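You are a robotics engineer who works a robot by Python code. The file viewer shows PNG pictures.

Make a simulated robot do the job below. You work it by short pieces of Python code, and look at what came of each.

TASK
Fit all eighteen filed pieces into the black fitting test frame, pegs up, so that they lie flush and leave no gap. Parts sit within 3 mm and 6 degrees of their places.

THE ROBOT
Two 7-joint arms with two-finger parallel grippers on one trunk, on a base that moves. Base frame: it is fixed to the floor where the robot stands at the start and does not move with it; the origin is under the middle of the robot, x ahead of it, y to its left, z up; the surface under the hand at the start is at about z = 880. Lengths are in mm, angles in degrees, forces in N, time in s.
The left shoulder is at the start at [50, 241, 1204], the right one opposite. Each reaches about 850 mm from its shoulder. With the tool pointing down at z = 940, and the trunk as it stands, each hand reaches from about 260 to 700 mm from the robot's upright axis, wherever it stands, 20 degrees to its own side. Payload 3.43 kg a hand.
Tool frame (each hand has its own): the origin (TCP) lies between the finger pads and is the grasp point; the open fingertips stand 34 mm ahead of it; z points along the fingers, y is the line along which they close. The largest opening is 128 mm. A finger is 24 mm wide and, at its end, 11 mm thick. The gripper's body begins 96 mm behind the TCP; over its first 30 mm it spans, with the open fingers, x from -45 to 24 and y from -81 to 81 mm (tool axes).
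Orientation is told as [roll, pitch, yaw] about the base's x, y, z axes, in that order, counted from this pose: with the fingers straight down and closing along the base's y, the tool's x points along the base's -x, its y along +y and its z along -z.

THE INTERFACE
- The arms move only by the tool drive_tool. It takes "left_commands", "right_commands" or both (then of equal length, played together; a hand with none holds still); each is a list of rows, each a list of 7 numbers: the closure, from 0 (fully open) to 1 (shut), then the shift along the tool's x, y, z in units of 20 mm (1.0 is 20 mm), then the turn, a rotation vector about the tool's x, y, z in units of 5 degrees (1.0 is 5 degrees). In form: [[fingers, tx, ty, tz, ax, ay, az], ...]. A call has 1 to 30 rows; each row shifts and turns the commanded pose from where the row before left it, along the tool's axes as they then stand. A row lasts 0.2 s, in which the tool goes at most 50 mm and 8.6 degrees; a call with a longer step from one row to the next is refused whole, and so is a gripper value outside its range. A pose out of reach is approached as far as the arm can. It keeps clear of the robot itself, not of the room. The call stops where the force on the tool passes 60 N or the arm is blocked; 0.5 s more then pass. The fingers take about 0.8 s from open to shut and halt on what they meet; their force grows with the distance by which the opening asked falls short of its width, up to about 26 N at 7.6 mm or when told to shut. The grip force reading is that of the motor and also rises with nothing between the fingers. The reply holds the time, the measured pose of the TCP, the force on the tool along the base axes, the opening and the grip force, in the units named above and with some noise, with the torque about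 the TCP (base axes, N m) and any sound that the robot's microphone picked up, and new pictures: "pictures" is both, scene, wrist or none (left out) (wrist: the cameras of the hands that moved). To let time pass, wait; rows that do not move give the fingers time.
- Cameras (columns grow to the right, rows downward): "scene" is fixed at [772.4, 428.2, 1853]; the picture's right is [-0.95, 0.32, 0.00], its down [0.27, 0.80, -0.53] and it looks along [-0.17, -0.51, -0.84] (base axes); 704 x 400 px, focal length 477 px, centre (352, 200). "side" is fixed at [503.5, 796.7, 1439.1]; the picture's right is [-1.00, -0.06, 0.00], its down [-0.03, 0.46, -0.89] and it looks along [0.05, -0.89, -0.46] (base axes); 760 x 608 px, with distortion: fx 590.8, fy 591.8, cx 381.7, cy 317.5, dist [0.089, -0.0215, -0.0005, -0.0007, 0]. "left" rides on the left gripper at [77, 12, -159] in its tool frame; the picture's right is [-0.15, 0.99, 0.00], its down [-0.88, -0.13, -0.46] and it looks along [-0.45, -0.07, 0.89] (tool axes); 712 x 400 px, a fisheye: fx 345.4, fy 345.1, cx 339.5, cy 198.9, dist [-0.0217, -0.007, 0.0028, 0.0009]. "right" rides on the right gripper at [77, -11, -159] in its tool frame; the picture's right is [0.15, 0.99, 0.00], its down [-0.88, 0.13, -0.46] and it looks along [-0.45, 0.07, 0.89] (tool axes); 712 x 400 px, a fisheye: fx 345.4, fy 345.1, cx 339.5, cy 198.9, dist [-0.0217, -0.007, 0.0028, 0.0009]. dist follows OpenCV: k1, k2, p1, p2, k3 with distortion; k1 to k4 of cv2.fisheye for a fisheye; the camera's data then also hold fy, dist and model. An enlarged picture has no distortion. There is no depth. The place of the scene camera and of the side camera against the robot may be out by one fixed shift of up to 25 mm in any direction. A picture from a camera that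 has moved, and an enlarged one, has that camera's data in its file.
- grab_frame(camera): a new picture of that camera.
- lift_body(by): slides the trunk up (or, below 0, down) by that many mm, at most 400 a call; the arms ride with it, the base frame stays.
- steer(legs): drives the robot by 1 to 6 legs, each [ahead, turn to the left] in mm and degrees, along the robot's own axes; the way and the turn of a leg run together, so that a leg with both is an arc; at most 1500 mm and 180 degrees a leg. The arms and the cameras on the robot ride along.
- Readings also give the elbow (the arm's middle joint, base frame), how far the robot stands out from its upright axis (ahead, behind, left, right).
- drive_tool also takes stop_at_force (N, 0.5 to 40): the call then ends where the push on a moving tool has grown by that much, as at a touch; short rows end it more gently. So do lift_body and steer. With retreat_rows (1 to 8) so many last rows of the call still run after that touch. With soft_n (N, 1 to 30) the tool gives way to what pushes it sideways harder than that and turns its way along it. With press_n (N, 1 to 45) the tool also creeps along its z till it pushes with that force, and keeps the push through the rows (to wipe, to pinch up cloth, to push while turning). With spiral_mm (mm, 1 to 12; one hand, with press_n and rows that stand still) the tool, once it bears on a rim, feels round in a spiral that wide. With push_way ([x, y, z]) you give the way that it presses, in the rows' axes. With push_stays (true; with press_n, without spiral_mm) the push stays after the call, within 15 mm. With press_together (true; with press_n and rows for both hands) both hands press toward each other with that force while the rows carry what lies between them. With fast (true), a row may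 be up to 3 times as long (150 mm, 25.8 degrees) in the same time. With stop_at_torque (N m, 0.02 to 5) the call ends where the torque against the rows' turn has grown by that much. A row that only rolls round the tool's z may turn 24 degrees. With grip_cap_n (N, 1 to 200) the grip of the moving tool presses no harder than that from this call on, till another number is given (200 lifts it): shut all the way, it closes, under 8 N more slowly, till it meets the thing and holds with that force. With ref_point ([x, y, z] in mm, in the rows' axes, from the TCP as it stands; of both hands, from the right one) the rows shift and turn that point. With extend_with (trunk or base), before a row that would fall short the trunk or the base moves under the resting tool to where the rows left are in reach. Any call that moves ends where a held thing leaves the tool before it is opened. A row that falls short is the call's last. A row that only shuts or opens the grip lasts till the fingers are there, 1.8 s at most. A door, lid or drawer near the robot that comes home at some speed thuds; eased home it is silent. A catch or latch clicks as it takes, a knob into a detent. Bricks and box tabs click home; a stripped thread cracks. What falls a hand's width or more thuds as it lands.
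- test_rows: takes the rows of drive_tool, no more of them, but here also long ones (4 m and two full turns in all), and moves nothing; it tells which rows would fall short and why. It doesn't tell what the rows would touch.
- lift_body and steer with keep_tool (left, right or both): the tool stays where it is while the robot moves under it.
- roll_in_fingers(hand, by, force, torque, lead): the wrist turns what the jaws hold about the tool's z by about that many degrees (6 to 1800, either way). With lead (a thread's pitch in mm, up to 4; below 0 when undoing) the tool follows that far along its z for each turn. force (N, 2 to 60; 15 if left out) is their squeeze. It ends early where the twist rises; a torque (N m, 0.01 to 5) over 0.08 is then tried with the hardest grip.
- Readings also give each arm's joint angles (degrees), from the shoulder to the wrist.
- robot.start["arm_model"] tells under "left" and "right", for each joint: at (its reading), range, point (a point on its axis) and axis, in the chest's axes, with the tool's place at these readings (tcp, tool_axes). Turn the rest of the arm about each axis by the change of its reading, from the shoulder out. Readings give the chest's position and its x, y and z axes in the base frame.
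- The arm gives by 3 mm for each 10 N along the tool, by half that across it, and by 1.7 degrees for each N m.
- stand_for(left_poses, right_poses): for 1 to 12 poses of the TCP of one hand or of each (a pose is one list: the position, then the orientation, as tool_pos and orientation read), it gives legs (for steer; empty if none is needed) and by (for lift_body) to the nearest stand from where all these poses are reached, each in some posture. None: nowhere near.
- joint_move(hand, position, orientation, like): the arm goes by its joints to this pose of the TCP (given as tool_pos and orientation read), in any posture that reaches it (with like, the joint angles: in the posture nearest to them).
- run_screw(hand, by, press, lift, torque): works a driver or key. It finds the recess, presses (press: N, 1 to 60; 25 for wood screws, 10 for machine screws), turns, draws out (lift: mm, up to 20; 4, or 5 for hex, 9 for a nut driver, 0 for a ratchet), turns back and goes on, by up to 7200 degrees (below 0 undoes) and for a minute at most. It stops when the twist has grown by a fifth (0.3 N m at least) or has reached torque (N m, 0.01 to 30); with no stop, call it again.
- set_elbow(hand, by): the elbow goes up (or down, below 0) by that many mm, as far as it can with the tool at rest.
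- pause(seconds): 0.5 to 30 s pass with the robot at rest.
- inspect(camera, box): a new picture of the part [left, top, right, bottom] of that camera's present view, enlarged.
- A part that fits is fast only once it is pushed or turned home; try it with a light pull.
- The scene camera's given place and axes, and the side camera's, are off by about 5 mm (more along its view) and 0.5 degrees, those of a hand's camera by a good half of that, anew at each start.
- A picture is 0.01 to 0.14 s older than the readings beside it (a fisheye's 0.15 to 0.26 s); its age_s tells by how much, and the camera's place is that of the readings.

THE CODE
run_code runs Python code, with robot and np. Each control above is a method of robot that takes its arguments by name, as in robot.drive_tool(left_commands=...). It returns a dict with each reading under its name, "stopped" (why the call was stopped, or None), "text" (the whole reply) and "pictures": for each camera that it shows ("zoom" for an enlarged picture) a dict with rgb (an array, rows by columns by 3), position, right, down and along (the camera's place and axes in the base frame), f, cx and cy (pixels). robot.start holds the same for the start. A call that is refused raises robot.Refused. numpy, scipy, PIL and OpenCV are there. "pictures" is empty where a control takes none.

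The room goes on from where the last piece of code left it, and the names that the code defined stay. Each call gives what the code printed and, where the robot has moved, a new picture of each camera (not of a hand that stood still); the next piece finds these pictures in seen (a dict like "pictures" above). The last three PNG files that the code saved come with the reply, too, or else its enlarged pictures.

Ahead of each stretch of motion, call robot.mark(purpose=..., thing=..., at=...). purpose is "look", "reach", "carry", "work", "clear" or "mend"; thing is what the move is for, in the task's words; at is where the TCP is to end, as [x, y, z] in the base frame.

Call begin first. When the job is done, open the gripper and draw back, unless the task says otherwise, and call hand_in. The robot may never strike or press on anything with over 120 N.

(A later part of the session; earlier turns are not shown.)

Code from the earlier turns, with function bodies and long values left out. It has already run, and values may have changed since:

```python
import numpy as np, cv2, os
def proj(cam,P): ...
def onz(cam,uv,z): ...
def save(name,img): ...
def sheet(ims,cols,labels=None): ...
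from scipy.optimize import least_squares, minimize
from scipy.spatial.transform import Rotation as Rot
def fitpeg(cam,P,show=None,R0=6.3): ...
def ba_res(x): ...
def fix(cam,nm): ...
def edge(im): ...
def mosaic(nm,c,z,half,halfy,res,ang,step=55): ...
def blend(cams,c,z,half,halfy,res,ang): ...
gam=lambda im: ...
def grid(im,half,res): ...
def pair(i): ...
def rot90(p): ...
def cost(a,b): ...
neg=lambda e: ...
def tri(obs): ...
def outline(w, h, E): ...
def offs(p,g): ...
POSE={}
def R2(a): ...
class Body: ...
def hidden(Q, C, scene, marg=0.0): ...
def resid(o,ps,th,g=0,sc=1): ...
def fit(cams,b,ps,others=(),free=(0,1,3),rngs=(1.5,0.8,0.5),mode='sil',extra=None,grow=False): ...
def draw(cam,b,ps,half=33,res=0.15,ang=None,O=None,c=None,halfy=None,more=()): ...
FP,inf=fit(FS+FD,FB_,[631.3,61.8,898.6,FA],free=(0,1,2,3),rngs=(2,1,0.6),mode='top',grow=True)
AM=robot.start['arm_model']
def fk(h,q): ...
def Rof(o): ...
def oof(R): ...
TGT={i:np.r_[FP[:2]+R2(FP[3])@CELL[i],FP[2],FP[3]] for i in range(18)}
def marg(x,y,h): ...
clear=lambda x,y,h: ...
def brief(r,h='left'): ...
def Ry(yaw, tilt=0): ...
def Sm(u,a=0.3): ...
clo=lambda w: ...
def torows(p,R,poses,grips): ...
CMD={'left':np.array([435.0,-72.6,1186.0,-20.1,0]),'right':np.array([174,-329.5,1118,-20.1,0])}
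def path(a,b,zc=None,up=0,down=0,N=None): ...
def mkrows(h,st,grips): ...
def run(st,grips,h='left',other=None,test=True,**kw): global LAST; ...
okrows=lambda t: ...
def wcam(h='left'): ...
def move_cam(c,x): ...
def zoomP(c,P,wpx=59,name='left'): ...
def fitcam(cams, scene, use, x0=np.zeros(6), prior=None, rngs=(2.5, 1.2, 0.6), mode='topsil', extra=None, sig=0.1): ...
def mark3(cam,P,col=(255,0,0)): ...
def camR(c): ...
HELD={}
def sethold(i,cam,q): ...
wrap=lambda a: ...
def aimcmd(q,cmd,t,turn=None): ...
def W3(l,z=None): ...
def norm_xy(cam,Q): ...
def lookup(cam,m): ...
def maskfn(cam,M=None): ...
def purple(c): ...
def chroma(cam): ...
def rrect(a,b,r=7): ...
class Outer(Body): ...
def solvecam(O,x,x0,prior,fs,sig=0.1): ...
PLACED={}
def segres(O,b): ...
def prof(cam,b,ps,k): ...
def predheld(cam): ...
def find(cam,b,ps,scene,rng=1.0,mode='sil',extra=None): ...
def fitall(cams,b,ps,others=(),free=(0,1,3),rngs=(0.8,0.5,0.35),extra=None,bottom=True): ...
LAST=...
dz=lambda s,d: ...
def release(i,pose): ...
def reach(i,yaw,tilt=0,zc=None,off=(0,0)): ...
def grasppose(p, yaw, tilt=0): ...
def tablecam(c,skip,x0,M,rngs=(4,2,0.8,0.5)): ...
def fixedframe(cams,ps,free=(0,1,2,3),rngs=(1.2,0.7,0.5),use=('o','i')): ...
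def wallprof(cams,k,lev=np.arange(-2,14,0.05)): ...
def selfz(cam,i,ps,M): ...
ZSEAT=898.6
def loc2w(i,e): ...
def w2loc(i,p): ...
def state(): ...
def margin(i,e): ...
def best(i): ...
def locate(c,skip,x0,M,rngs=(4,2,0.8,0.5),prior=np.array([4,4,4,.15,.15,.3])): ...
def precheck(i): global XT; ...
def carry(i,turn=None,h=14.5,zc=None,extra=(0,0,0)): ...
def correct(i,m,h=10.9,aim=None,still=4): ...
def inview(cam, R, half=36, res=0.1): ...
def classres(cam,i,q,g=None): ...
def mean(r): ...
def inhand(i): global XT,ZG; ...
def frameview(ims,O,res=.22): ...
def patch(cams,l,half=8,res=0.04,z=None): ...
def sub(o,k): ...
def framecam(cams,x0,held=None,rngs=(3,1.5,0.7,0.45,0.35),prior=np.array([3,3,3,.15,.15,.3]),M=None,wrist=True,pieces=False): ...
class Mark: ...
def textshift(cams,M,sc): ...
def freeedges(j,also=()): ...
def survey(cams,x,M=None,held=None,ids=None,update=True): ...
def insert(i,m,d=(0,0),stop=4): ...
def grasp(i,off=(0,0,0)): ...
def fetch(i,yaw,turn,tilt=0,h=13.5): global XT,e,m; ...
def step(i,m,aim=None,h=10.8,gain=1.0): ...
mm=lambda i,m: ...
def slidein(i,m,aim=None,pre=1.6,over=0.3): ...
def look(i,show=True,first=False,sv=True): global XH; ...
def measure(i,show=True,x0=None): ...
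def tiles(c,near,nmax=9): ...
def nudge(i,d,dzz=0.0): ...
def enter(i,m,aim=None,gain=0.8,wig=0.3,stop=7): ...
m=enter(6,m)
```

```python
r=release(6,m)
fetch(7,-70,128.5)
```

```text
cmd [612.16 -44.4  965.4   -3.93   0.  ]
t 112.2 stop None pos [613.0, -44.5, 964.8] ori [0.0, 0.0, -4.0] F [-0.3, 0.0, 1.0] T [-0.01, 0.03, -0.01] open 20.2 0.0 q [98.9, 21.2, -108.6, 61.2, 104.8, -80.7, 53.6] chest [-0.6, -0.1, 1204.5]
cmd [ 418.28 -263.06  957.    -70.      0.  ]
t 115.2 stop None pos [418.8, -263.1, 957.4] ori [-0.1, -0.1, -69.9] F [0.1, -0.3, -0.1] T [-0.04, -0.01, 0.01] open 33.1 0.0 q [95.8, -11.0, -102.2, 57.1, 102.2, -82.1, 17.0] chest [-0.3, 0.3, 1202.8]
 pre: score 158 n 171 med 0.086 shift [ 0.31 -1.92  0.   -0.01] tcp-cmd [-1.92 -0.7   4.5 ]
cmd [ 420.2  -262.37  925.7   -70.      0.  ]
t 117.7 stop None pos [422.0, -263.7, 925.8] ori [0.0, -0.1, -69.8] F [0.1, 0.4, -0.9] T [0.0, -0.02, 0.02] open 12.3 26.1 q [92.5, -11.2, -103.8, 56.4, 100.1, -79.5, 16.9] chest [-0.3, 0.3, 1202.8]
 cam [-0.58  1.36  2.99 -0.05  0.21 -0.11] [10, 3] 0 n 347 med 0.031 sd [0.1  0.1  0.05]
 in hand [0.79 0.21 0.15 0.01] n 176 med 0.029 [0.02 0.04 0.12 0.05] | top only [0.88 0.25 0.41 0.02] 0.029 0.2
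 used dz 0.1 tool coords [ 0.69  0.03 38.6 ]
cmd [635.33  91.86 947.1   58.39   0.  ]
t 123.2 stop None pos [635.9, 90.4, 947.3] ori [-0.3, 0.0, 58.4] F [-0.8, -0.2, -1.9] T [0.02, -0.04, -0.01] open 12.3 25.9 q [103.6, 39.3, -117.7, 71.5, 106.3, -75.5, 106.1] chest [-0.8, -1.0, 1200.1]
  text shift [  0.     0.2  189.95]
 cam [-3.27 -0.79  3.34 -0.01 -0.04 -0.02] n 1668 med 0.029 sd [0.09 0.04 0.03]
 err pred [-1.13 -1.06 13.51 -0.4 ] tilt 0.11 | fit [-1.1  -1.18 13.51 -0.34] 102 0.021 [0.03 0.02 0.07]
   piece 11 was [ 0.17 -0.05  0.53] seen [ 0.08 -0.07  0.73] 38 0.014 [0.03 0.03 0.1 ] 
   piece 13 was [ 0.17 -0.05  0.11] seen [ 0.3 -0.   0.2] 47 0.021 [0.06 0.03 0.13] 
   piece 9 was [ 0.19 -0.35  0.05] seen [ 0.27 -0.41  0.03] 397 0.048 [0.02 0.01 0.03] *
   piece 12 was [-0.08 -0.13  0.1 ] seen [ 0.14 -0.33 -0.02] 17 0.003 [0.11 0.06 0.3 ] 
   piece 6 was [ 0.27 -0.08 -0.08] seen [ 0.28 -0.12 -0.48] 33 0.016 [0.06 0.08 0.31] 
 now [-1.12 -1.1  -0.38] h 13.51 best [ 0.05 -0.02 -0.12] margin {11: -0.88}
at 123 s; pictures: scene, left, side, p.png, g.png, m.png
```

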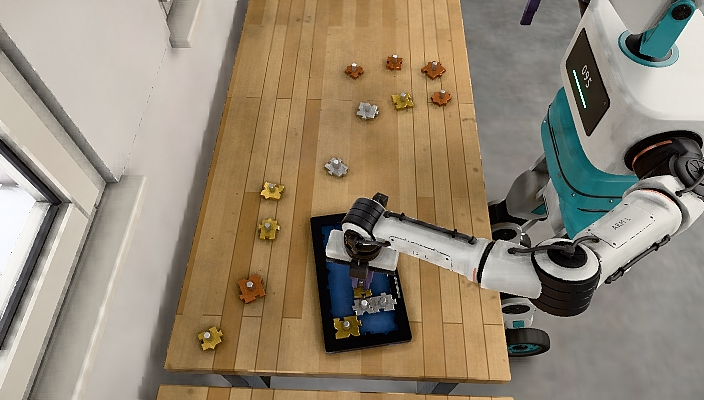

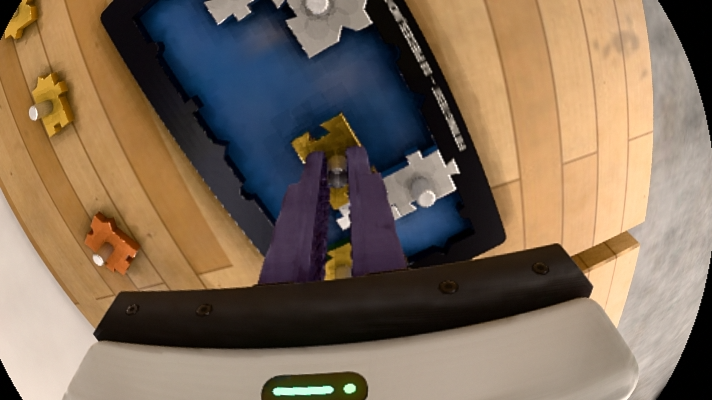

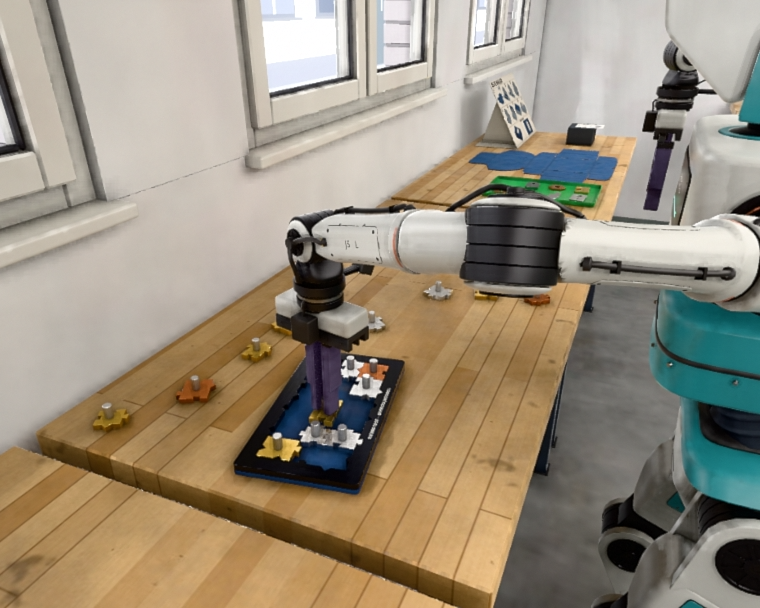

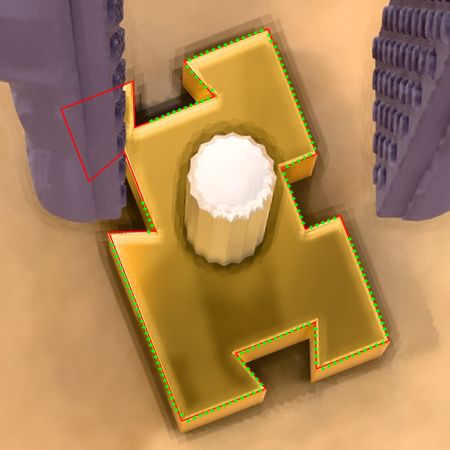

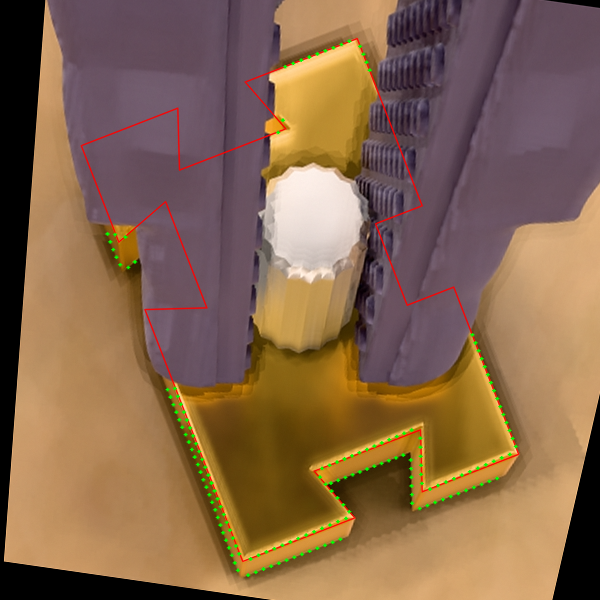

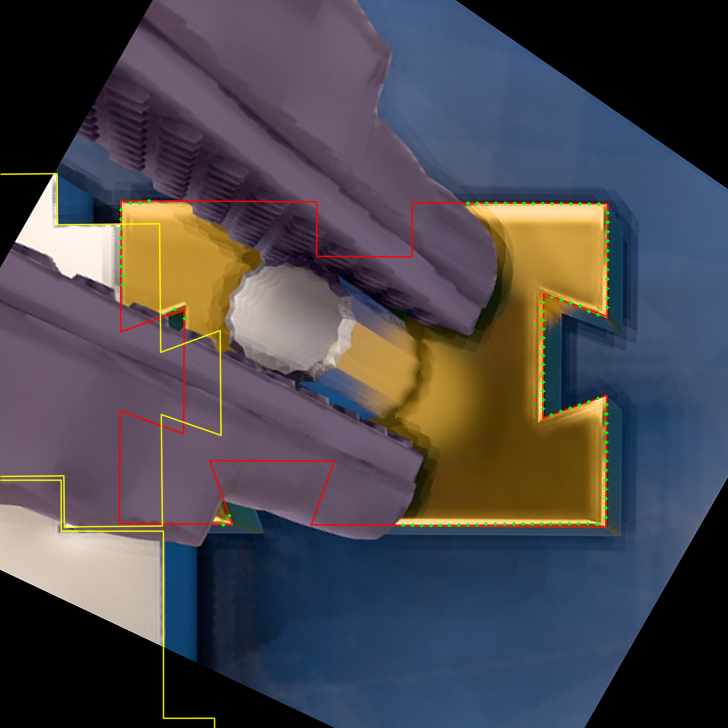

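```python
def enter(i,m,aim=None,gain=0.8,wig=0.3,stop=7,lead=False):
    a=CMD['left'].copy(); e0=w2loc(i,m); aim=best(i) if aim is None else np.array(aim,float); d=(aim-e0)[:2]*gain; L=np.linalg.norm(d)
    u=d/max(L,1e-6); v=np.array([-u[1],u[0]]); H=m[2]-ZSEAT+0.35; gap=m[2]-ZSEAT-10
    seq=[(gap*.15,d*.6),(gap*.55,d),(gap*.95,d)] if lead else [(gap*.6,d*.2)]
    seq+=[(gap+.5,d-u*wig*.7 if lead else d*.5),(gap+1.1,d+v*wig),(gap+1.5,d+u*wig*.7),(gap+1.8,d-v*wig),(gap+2.4,d)]
    z_=gap+2.4
    while z_<H-2.6: z_=min(z_+2.0,H-1.4); seq.append((z_,d))
    seq+=[(H-.5,d)]+[(H,d)]*4
    r=run([dz(a,-z_)+np.r_[R2(FP[3])@l,0,(aim[2]-e0[2])*min(1,(k+1)/2),0] for k,(z_,l) in enumerate(seq)],1.0,test=False,stop_at_force=stop); print(mean(r))
    if r['stopped']: print(r['text'][:400])
    return look(i)
PLACED[11]=loc2w(11,[0.12,-0.06,0.6])
m=enter(7,m,gain=1.0,lead=True,wig=0.15)
```

```text
cmd [636.66  92.71 933.24  58.67   0.  ]
t 126.6 stop None pos [636.9, 93.1, 933.6] ori [-0.2, -0.1, 58.8] F [0.4, 0.1, 0.8] T [0.03, 0.0, 0.01] open 12.3 26.6 q [102.0, 39.1, -117.7, 70.8, 105.7, -74.4, 106.3] chest [-1.0, -1.0, 1200.1]
left_mean force: [0.17, 0.31, 0.41]
  text shift [  0.     0.1  190.62]
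 cam [-3.15 -0.7   2.48 -0.06 -0.04  0.01] n 1737 med 0.029 sd [0.07 0.04 0.02]
 err pred [0.18 0.27 0.1  0.12] tilt 0.17 | fit [0.21 0.15 0.1  0.17] 102 0.02 [0.03 0.02 0.07]
 now [0.18 0.27 0.12] h 0.1 best [ 0.04 -0.04 -0.1 ] margin {11: 0.32}
at 127 s; pictures: scene, left, side, m.png
```

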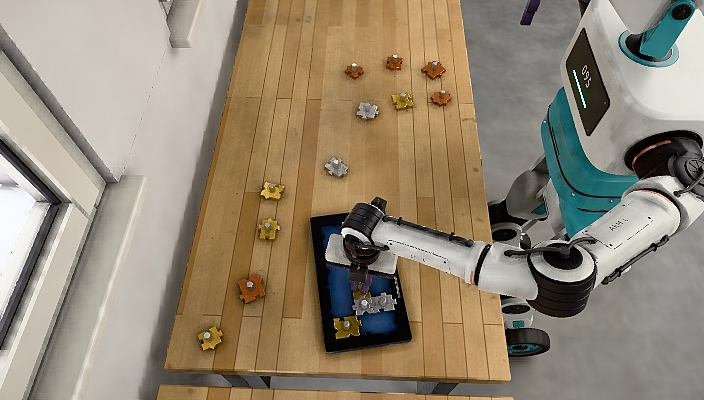

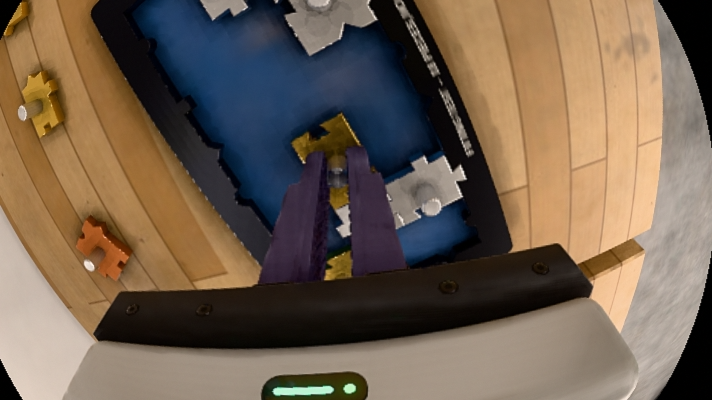

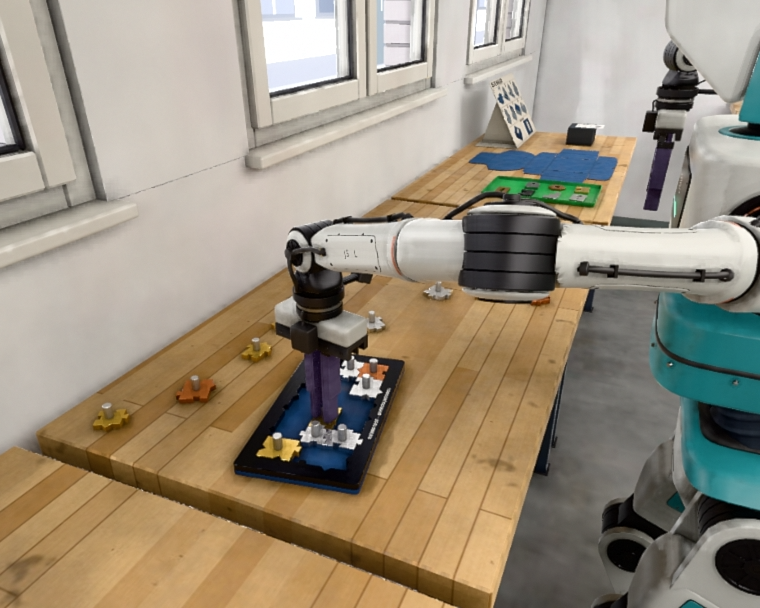

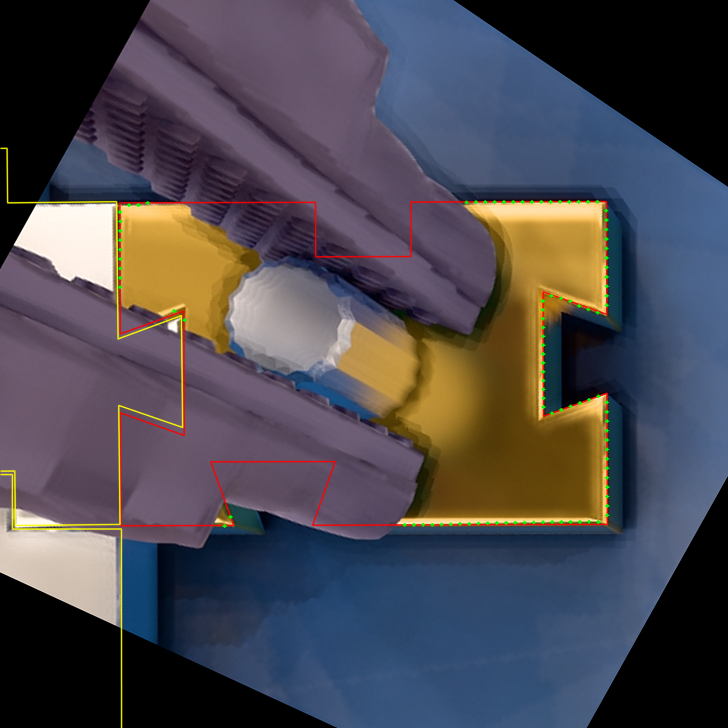

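```python
b1=fix(robot.inspect(camera='side', box=[590,370,760,608])['pictures']['zoom'],'side')
b3=fix(robot.inspect(camera='scene', box=[480,180,680,370])['pictures']['zoom'],'scene')
b5=robot.inspect(camera='right', box=[380,0,700,200])['pictures']['zoom']
def body(cam,pts,col):
    im=cam['rgb'].copy()
    for P,c_ in zip(pts,col):
        W_=np.c_[np.array(P)[:,:2]@R2(-20).T,np.array(P)[:,2]]; cv2.polylines(im,[proj(cam,W_).astype(np.int32)],False,c_,1,cv2.LINE_AA)
    return im
box=lambda z:[(-100,195,z),(50,195,z),(60,150,z),(75,100,z),(75,-100,z),(60,-150,z),(50,-195,z),(-100,-195,z)]
pts=[box(835),box(880),box(780)]; col=[(255,0,0),(255,255,0),(0,255,0)]
save('a.png',body(b1,pts,col)); save('b.png',cv2.resize(body(b3,pts,col),None,fx=1.6,fy=1.6)); save('c.png',body(b5,pts,col))
```

```text
at 127 s; pictures: a.png, b.png, c.png
```

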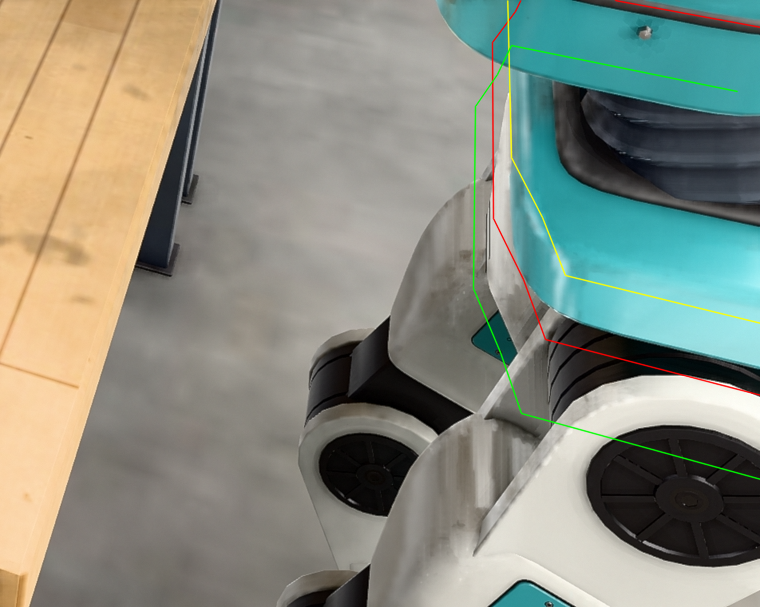

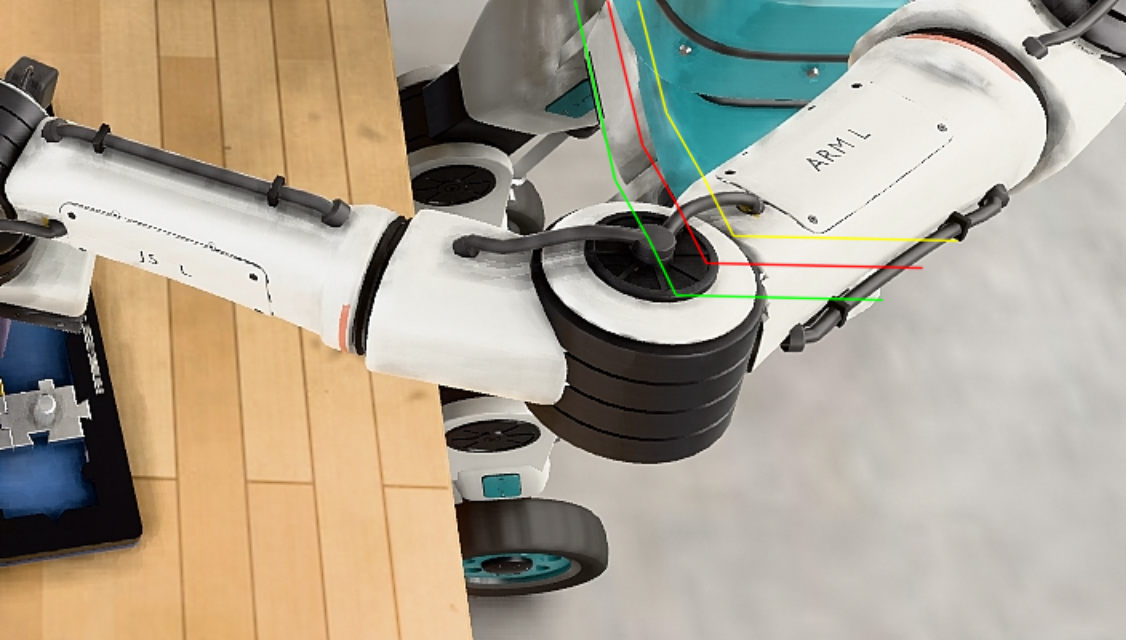

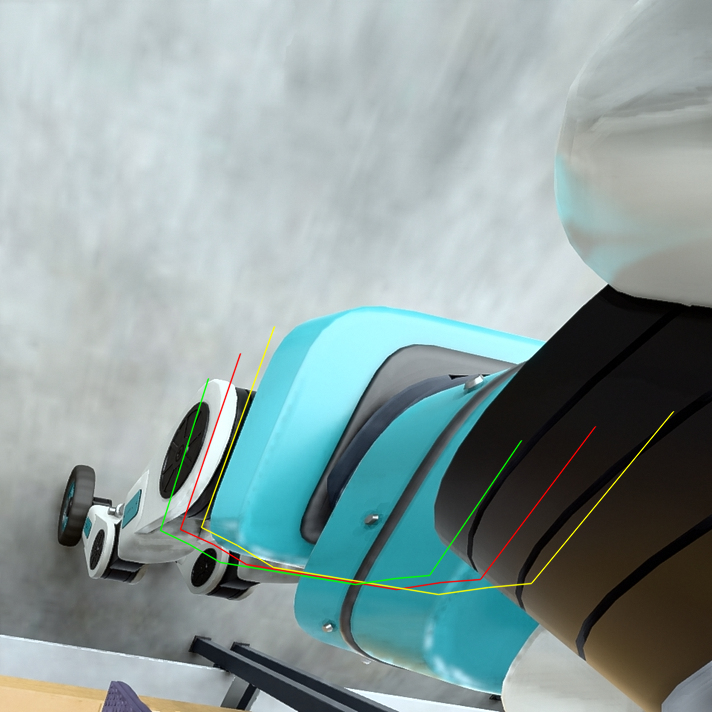

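```python
LIM=np.array(AM['left']['range'])
def ik(s,base,q0=None,zch=1203):
    Rb=Rot.from_euler('z',base[2],degrees=True).as_matrix(); p=Rb.T@(np.array(s[:3])-[base[0],base[1],zch]); R=Rb.T@Ry(s[3],s[4])
    qn=np.array([100,30,-108,80,100,-78,0.]); q0=qn if q0 is None else q0
    def f(q):
        pp,RR,pt,_=fk('left',q); mg=np.minimum(q-LIM[:,0],LIM[:,1]-q)
        return np.r_[pp-p,np.degrees(Rot.from_matrix(RR@R.T).as_rotvec())*3,0.002*(q-qn)[[0,2,4]],0.01*np.maximum(0,15-mg),0.003*max(0,-30-pt[3][2])]
    r=least_squares(f,q0); q=r.x; return q,np.linalg.norm(r.fun[:3]),np.minimum(q-LIM[:,0],LIM[:,1]-q).min()
print(ik(CMD['left'],(0,0,-20))[0].round(),LAST['left_joint angles'])
PLAN={17:(22,15),0:(-68,11),1:(-92,8),3:(-90,0),14:(50,0),15:(-65,0),16:(10,0),10:(-10,0),2:(-65,0),4:(-20,0),5:(-30,0)}
TURN={i:wrap(FP[3]-POSE[i][3]) for i in range(18)}
def trial(base,verbose=False):
    out=[]
    for i,(yw,tl) in PLAN.items():
        g=grasppose(POSE[i],yw,tl); g[:2]+=[2,1]; t=grasppose(TGT[i],yw+TURN[i],tl); t[2]+=8
        a=ik(g,base); b=ik(t,base); out.append((i,round(a[1],1),round(a[2]),round(b[1],1),round(b[2])))
        if verbose: print(i,a[0].round(),round(a[1],1),'|',b[0].round(),round(b[1],1))
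    return out
for rel in(-32,-40,-48):
    h=-21+rel; n0=263-30-(50*np.cos(np.radians(rel))+175*abs(np.sin(np.radians(rel)))); t0=185-(241*np.cos(np.radians(rel))+50*np.sin(np.radians(rel)))
    base=(n0*.9338+t0*.3577,-n0*.3577+t0*.9338,h); print(np.round(base),'shoulder',(np.array(base[:2])+R2(h)@[50,241]).round()); trial(base,True)
```

```text
[  97.   40. -109.   70.  100.  -78.  107.] [102.0, 39.1, -117.7, 70.8, 105.7, -74.4, 106.3]
[ 94. -28. -53.] shoulder [316.  77.]
17 [  96.   72. -113.   42.   94.  -69.   46.] 0.0 | [ 100.  122. -103.  126.   90.  -76.  -31.] 0.0
0 [  94.   -6. -110.   46.  101.  -69.   36.] 0.0 | [ 98. 130. -99. 111.  95. -87. -74.] 0.0
1 [  91.  -14. -102.   48.   96.  -74.   23.] 0.0 | [ 86. 139. -96. 125.  92. -75. -36.] 0.0
3 [ 101.   -3. -107.   94.  100.  -72.   57.] 0.0 | [ 100.  114. -104.  135.   83.  -89.  135.] 0.0
14 [  97.   52. -110.   68.  100.  -78.  118.] 0.0 | [ 101.  104. -105.  117.   86.  -87.  -40.] 0.0
15 [  99.   67. -110.   74.   97.  -79.   -6.] 0.0 | [  99.  116. -101.  113.   85.  -89.   86.] 0.0
16 [  98.   76. -110.   61.   98.  -81.   47.] 0.0 | [  99.  122. -103.  133.   83.  -90.   57.] 0.0
10 [ 100.   53. -110.  103.   93.  -77.   91.] 0.0 | [ 101.  101. -106.  126.   85.  -87.   28.] 0.0
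2 [ 89. -20. -98.  56.  94. -83.  64.] 0.0 | [ 100.  111. -103.  115.   85.  -88.   51.] 0.0
4 [  99.    8. -108.   89.  100.  -73.  111.] 0.0 | [ 101.   97. -106.  117.   87.  -86.   48.] 0.0
5 [  98.   18. -109.   84.  100.  -75.   86.] 0.0 | [ 101.   88. -107.  115.   88.  -84.   75.] 0.0
[ 88.   1. -61.] shoulder [323.  74.]
17 [  98.   82. -112.   46.   90.  -70.   48.] 0.0 | [  98.  131. -101.  128.   90.  -76.  -31.] 0.0
0 [  94.    2. -110.   48.  100.  -69.   38.] 0.0 | [ 88. 139. -96. 113.  99. -80. -75.] 0.0
1 [  94.   -7. -108.   49.  102.  -71.   24.] 0.0 | [ 70. 147. -95. 127. 100. -61. -38.] 0.0
3 [ 100.    4. -108.   94.  100.  -72.   58.] 0.0 | [  99.  123. -103.  136.   83.  -90.  135.] 0.0
14 [  98.   61. -110.   71.   98.  -79.  119.] 0.0 | [ 100.  113. -103.  118.   85.  -89.  -40.] 0.0
15 [ 100.   76. -110.   77.   95.  -81.   -4.] 0.0 | [ 98. 125. -99. 114.  85. -89.  87.] 0.0
16 [ 100.   86. -109.   64.   95.  -82.   49.] 0.0 | [ 155.   23. -243.  134.   40.   18.  130.] 0.0
10 [ 100.   62. -110.  105.   92.  -78.   93.] 0.0 | [ 100.  110. -104.  128.   84.  -88.   28.] 0.0
2 [  92.  -13. -101.   57.   98.  -81.   65.] 0.0 | [  99.  120. -101.  117.   85.  -89.   51.] 0.0
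4 [  99.   16. -109.   89.   99.  -74.  112.] 0.0 | [ 100.  106. -104.  118.   85.  -88.   49.] 0.0
5 [  98.   26. -110.   85.   99.  -75.   87.] 0.0 | [ 101.   97. -106.  117.   86.  -86.   76.] 0.0
[ 87.  32. -69.] shoulder [330.  72.]
17 [  98.   93. -108.   49.   85.  -72.   50.] 0.0 | [ 85. 139. -97. 129.  94. -67. -31.] 0.0
0 [  94.   11. -111.   50.   99.  -69.   39.] 0.0 | [ 70. 146. -97. 114. 110. -65. -79.] 0.0
1 [  94.    1. -109.   50.  102.  -71.   25.] 0.0 | [101.  43. -84. 248.  90. -82. 199.] 0.0
3 [ 100.   11. -109.   94.   99.  -73.   59.] 0.0 | [  98.  132. -101.  137.   83.  -90.  135.] 0.0
14 [  99.   70. -110.   73.   96.  -80.  121.] 0.0 | [  99.  122. -101.  120.   84.  -90.  -40.] 0.0
15 [ 100.   86. -108.   79.   92.  -82.   -3.] 0.0 | [ 93. 134. -97. 116.  86. -86.  87.] 0.0
16 [ 100.   95. -106.   66.   92.  -84.   50.] 0.0 | [ 121.   15. -255.  136.  -97.  -53.  278.] 0.0
10 [ 100.   71. -110.  106.   91.  -80.   94.] 0.0 | [ 100.  119. -103.  129.   84.  -90.   29.] 0.0
2 [  95.   -6. -107.   58.  104.  -78.   65.] 0.0 | [ 98. 129. -99. 118.  84. -90.  52.] 0.0
4 [  99.   23. -110.   90.   99.  -74.  113.] 0.0 | [ 100.  115. -103.  120.   85.  -89.   49.] 0.0
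5 [  99.   34. -110.   86.   98.  -76.   89.] 0.0 | [ 100.  106. -104.  119.   85.  -88.   77.] 0.0
at 127 s; pictures: none, as the robot has not moved
```

```python
BC=np.r_[R2(-20)@[94,0],-55]
def equiv(s):
    l=R2(-BC[2])@(s[:2]-BC[:2]); p=R2(-20.1)@l; return [float(p[0]),float(p[1]),float(s[2])]+[float(v) for v in oof(Ry(s[3]-BC[2]-20.1,s[4]))]
for i in(17,0,1,2,3,16):
    yw,tl=PLAN[i]; g=grasppose(POSE[i],yw,tl); g[:2]+=[2,1]; t=grasppose(TGT[i],yw+TURN[i],tl); t[2]+=8
    print(i,[robot.stand_for(left_poses=[equiv(s),equiv(dz(s,50))])['text'].replace('\n',' ') for s in(g,t)])
```

```text
17 ['legs: [[0.0, -90.0], [-150.0, 0.0], [0.0, 90.0]] by: 0.0', 'legs: [] by: 0.0']
0 ['legs: [[0.0, -90.0], [75.0, 0.0], [0.0, 75.0]] by: 0.0', 'legs: [] by: 0.0']
1 ['legs: [[0.0, -90.0], [75.0, 0.0], [0.0, 75.0]] by: 0.0', 'legs: [] by: 0.0']
2 ['legs: [[0.0, -15.0]] by: 0.0', 'legs: [] by: 0.0']
3 ['legs: [] by: 0.0', 'legs: [] by: 0.0']
16 ['legs: [[0.0, -90.0], [-75.0, 0.0], [0.0, 90.0]] by: 0.0', 'legs: [] by: 0.0']
at 127 s; pictures: scene, side
```

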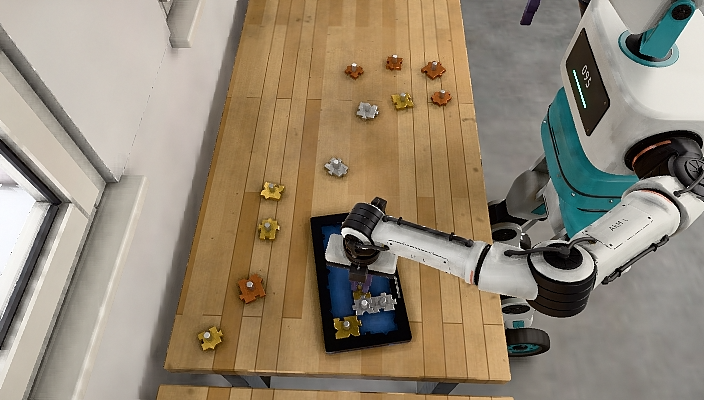

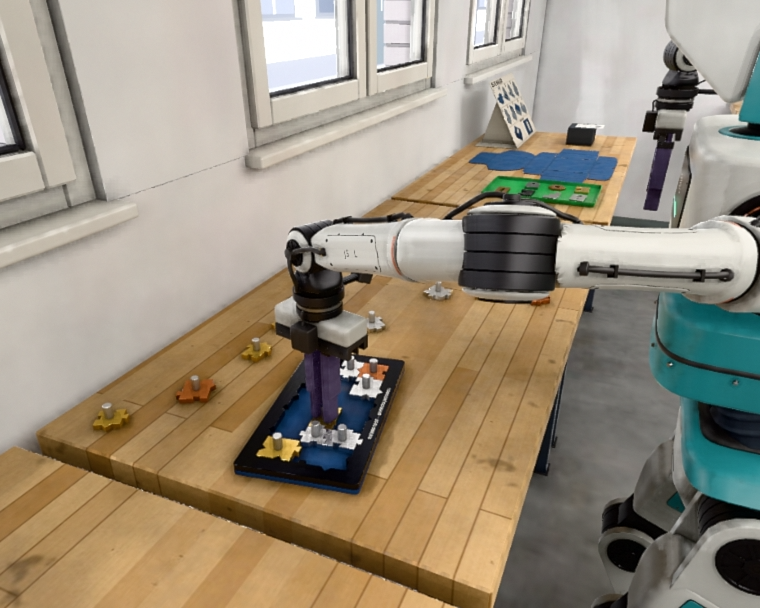

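```python
def eqs(s):
    l=R2(-BC[2])@(s[:2]-BC[:2]); p=R2(-20.1)@l; return np.array([p[0],p[1],s[2],s[3]-BC[2]-20.1,s[4]])
for i in(17,0,1,2,16,14):
    yw,tl=PLAN[i]; g=grasppose(POSE[i],yw,tl); g[:2]+=[2,1]; g[2]-=2.3; t=grasppose(TGT[i],yw+TURN[i],tl); t[2]+=6
    st=[dz(CMD['left'],50),eqs(dz(g,50)),eqs(g),eqs(dz(g,50)),eqs(dz((g+t)/2,50)),eqs(dz(t,45)),eqs(t)]
    print(i,robot.test_rows(left_commands=mkrows('left',st,1.0))['text'])
```

```text
17 every row is in reach
0 every row is in reach
1 left hand would fall short: row 6 (row 6: joint 4 at its end (1 is at the shoulder); short by 324.0 mm and 8.0 degrees; another posture of the arm reaches the last pose; with extend_with the robot looks for a place from which the rows are in reach)
2 every row is in reach
16 every row is in reach
14 every row is in reach
at 127 s; pictures: scene, side
```

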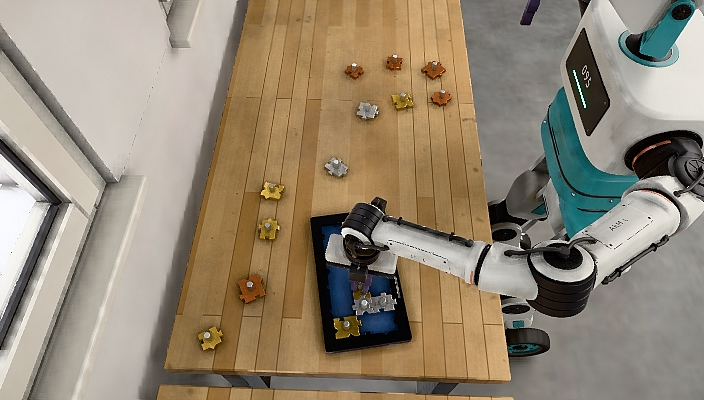

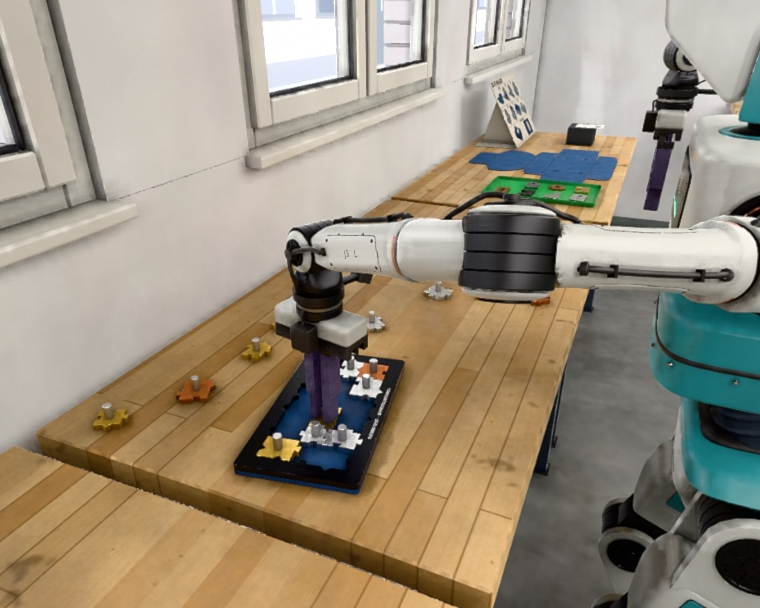

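```python
a=CMD['left'].copy(); robot.mark(purpose='clear',thing='filed piece 7 in the frame',at=[float(a[0]),float(a[1]),1005.])
PLACED[7]=loc2w(7,[0.19,0.22,0.14]); HELD.clear()
r=run([a,dz(a,4),dz(a,18),dz(a,42),dz(a,63),dz(a,72)],clo(20),test=False)
robot.mark(purpose='reach',thing='far filed pieces (a stand nearer the table)',at=[662,-321,1005])
r=robot.steer(legs=[[94,0],[0,-35]],stop_at_force=15); LAST=r; print(r['text'])
```

```text
cmd [ 636.66   92.71 1005.24   58.67    0.  ]
t 128.7 stop None pos [638.3, 93.1, 1005.3] ori [-0.3, 0.0, 58.8] F [-1.2, -0.1, 0.0] T [0.01, 0.03, -0.03] open 19.9 0.1 q [108.8, 39.4, -115.8, 70.6, 108.2, -82.2, 105.7] chest [-0.9, -1.0, 1200.3]
t: 133.1
left_tool_pos: [712.7, 65.4, 1004.8]
left_orientation: [-0.2, -0.1, 58.8]
left_wrist_force: [-0.2, 0.1, -0.6]
left_ft_torque: [0.02, 0.01, 0.0]
left_opening: 19.9
left_gripper_force: 0.0
left_joint angles: [108.8, 39.3, -115.8, 70.6, 108.2, -82.2, 105.7]
left_elbow: [497.0, 270.5, 1275.7]
right_tool_pos: [100.5, -453.3, 1118.5]
right_orientation: [0.0, 0.0, -20.3]
right_wrist_force: [-0.3, -0.5, 0.0]
right_ft_torque: [-0.05, 0.0, 0.01]
right_opening: 127.8
right_gripper_force: 0.0
right_joint angles: [60.7, 131.5, -32.4, 140.4, 128.7, -95.3, 20.8]
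right_elbow: [-195.3, -441.3, 1313.4]
trunk travel left (down, up): [-373.0, 28.0]
robot x, y, heading: [73.6, -27.6, -20.2]
stands out: [634.0, 280.0, 494.0, 552.0]
chest position: [76.3, -28.7, 1202.3]
chest axes: [[0.9387, -0.3447, 0.0], [0.3447, 0.9387, 0.0], [0.0, 0.0, 1.0]]
stops so far: 1
stopped in leg 1: the robot was blocked (the scanner: something stands in the base's way); the commanded pose is now the measured one
at 133 s; pictures: scene, right, left, side
```

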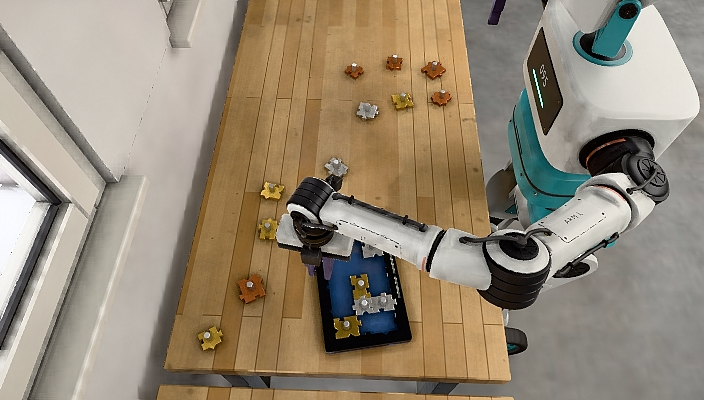

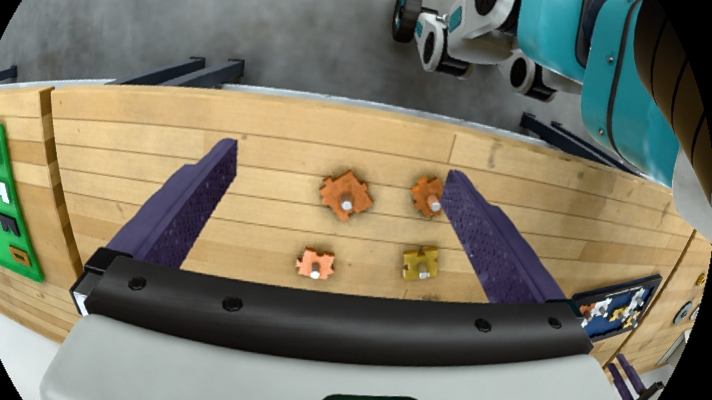

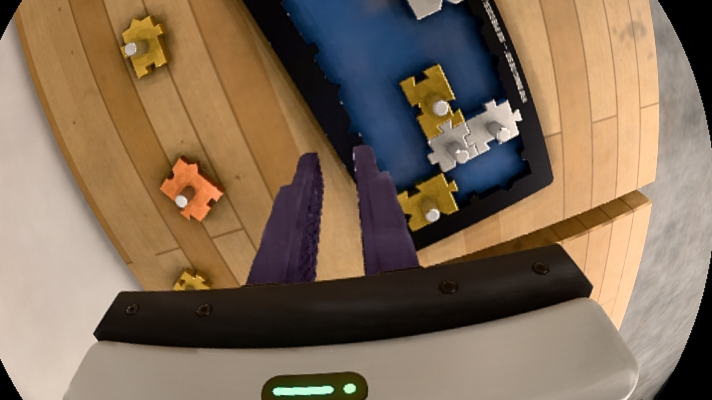

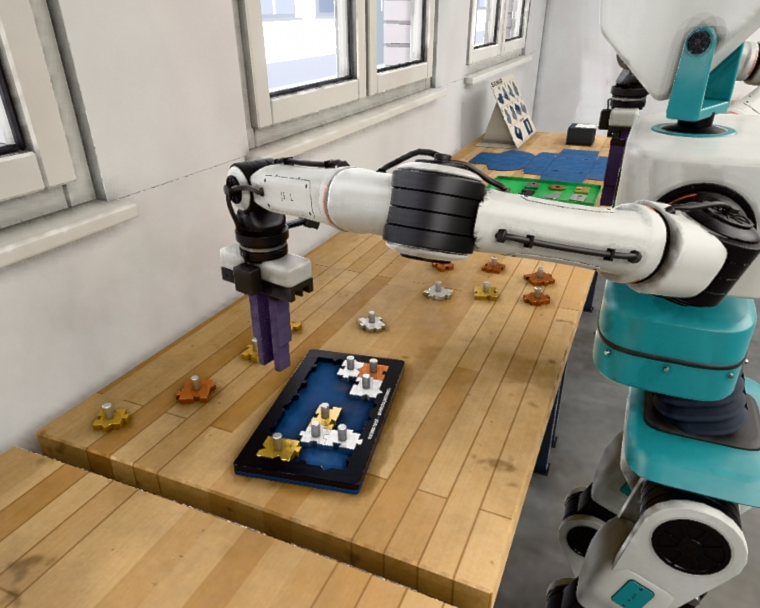

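```python
b5=robot.inspect(camera='right', box=[360,0,712,220])['pictures']['zoom']
b1=fix(robot.inspect(camera='side', box=[490,370,760,608])['pictures']['zoom'],'side')
b3=fix(robot.inspect(camera='scene', box=[380,250,620,400])['pictures']['zoom'],'scene')
save('a.png',gam(b5['rgb'])); save('b.png',b1['rgb']); save('c.png',gam(b3['rgb']))
for i,yw,tl in((17,15,20),(16,0,0),(14,0,0),(0,-70,12)):
    g=grasppose(POSE[i],yw,tl); print(i,robot.stand_for(left_poses=[[*map(float,g[:3]),*map(float,oof(Ry(yw,tl)))]])['text'].replace('\n',' '))
```

```text
17 legs: [[0.0, -71.6], [-237.2, 0.0], [0.0, 11.6]] by: 0.0
16 legs: [[0.0, -63.4], [-167.7, 0.0], [0.0, 3.4]] by: 0.0
14 legs: [[-75.0, 0.0], [0.0, -60.0]] by: 0.0
0 legs: [[0.0, 71.6], [-237.2, 0.0], [0.0, -101.6]] by: 0.0
at 133 s; pictures: scene, side, a.png, b.png, c.png
```

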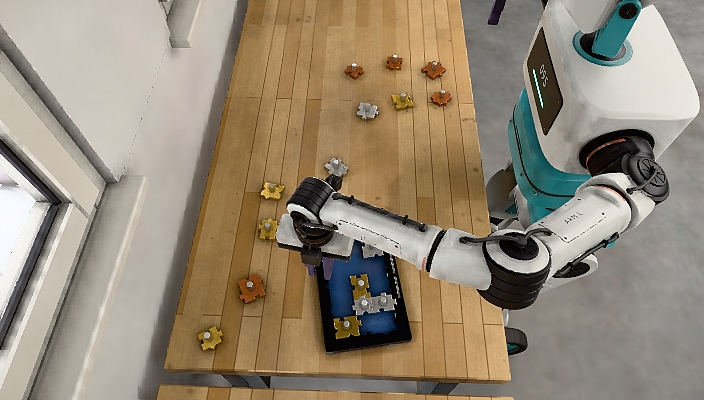

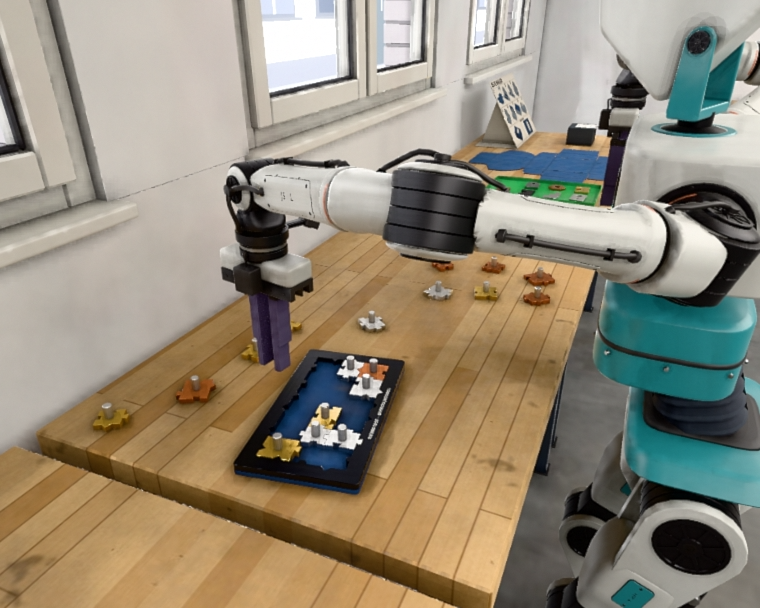

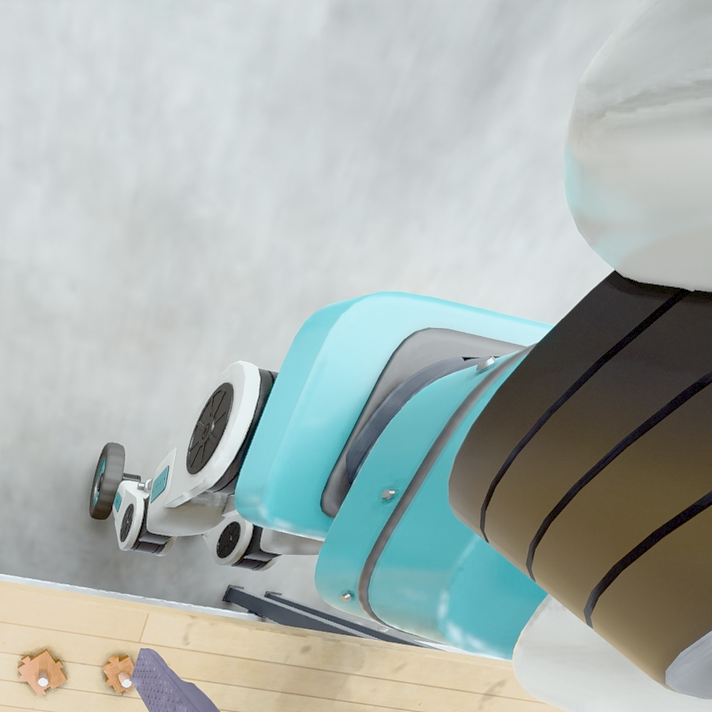

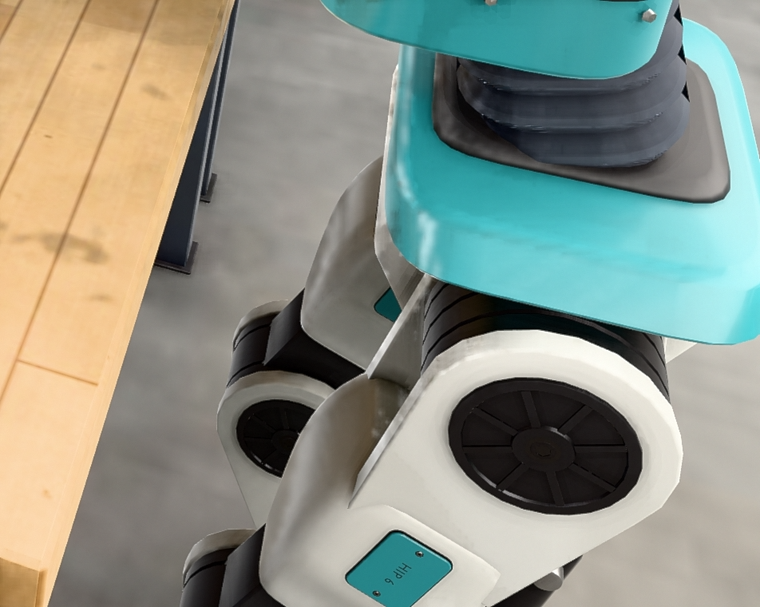

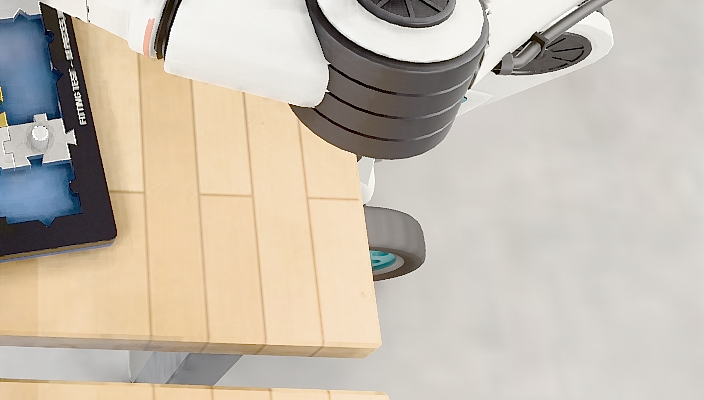

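```python
robot.mark(purpose='reach',thing='far filed pieces (turn the left shoulder to the table)',at=[646,-327,1005])
r=robot.steer(legs=[[0,-36]]); LAST=r; print(r['text'])
```

```text
t: 139.3
left_tool_pos: [657.0, -303.5, 1004.5]
left_orientation: [-0.2, 0.0, 25.3]
left_wrist_force: [-0.3, 0.1, 0.1]
left_ft_torque: [0.0, 0.0, -0.01]
left_opening: 19.9
left_gripper_force: 0.0
left_joint angles: [108.8, 39.3, -115.7, 70.6, 108.1, -82.2, 105.8]
left_elbow: [588.7, -11.7, 1273.0]
right_tool_pos: [-137.5, -394.9, 1118.2]
right_orientation: [0.0, 0.1, -53.7]
right_wrist_force: [0.5, 0.4, 0.8]
right_ft_torque: [0.01, 0.0, -0.02]
right_opening: 127.8
right_gripper_force: 0.0
right_joint angles: [60.7, 131.5, -32.3, 140.5, 128.8, -95.3, 20.9]
right_elbow: [-380.6, -218.9, 1314.5]
trunk travel left (down, up): [-373.0, 28.0]
robot x, y, heading: [78.9, -26.7, -53.6]
stands out: [634.0, 280.0, 494.0, 552.0]
chest position: [76.3, -28.7, 1202.3]
chest axes: [[0.5916, -0.8062, 0.0], [0.8062, 0.5916, 0.0], [0.0, 0.0, 1.0]]
stops so far: 2
stopped in leg 1: the robot was blocked (the scanner: something stands in the base's way); the commanded pose is now the measured one
at 139 s; pictures: scene, right, left, side
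```

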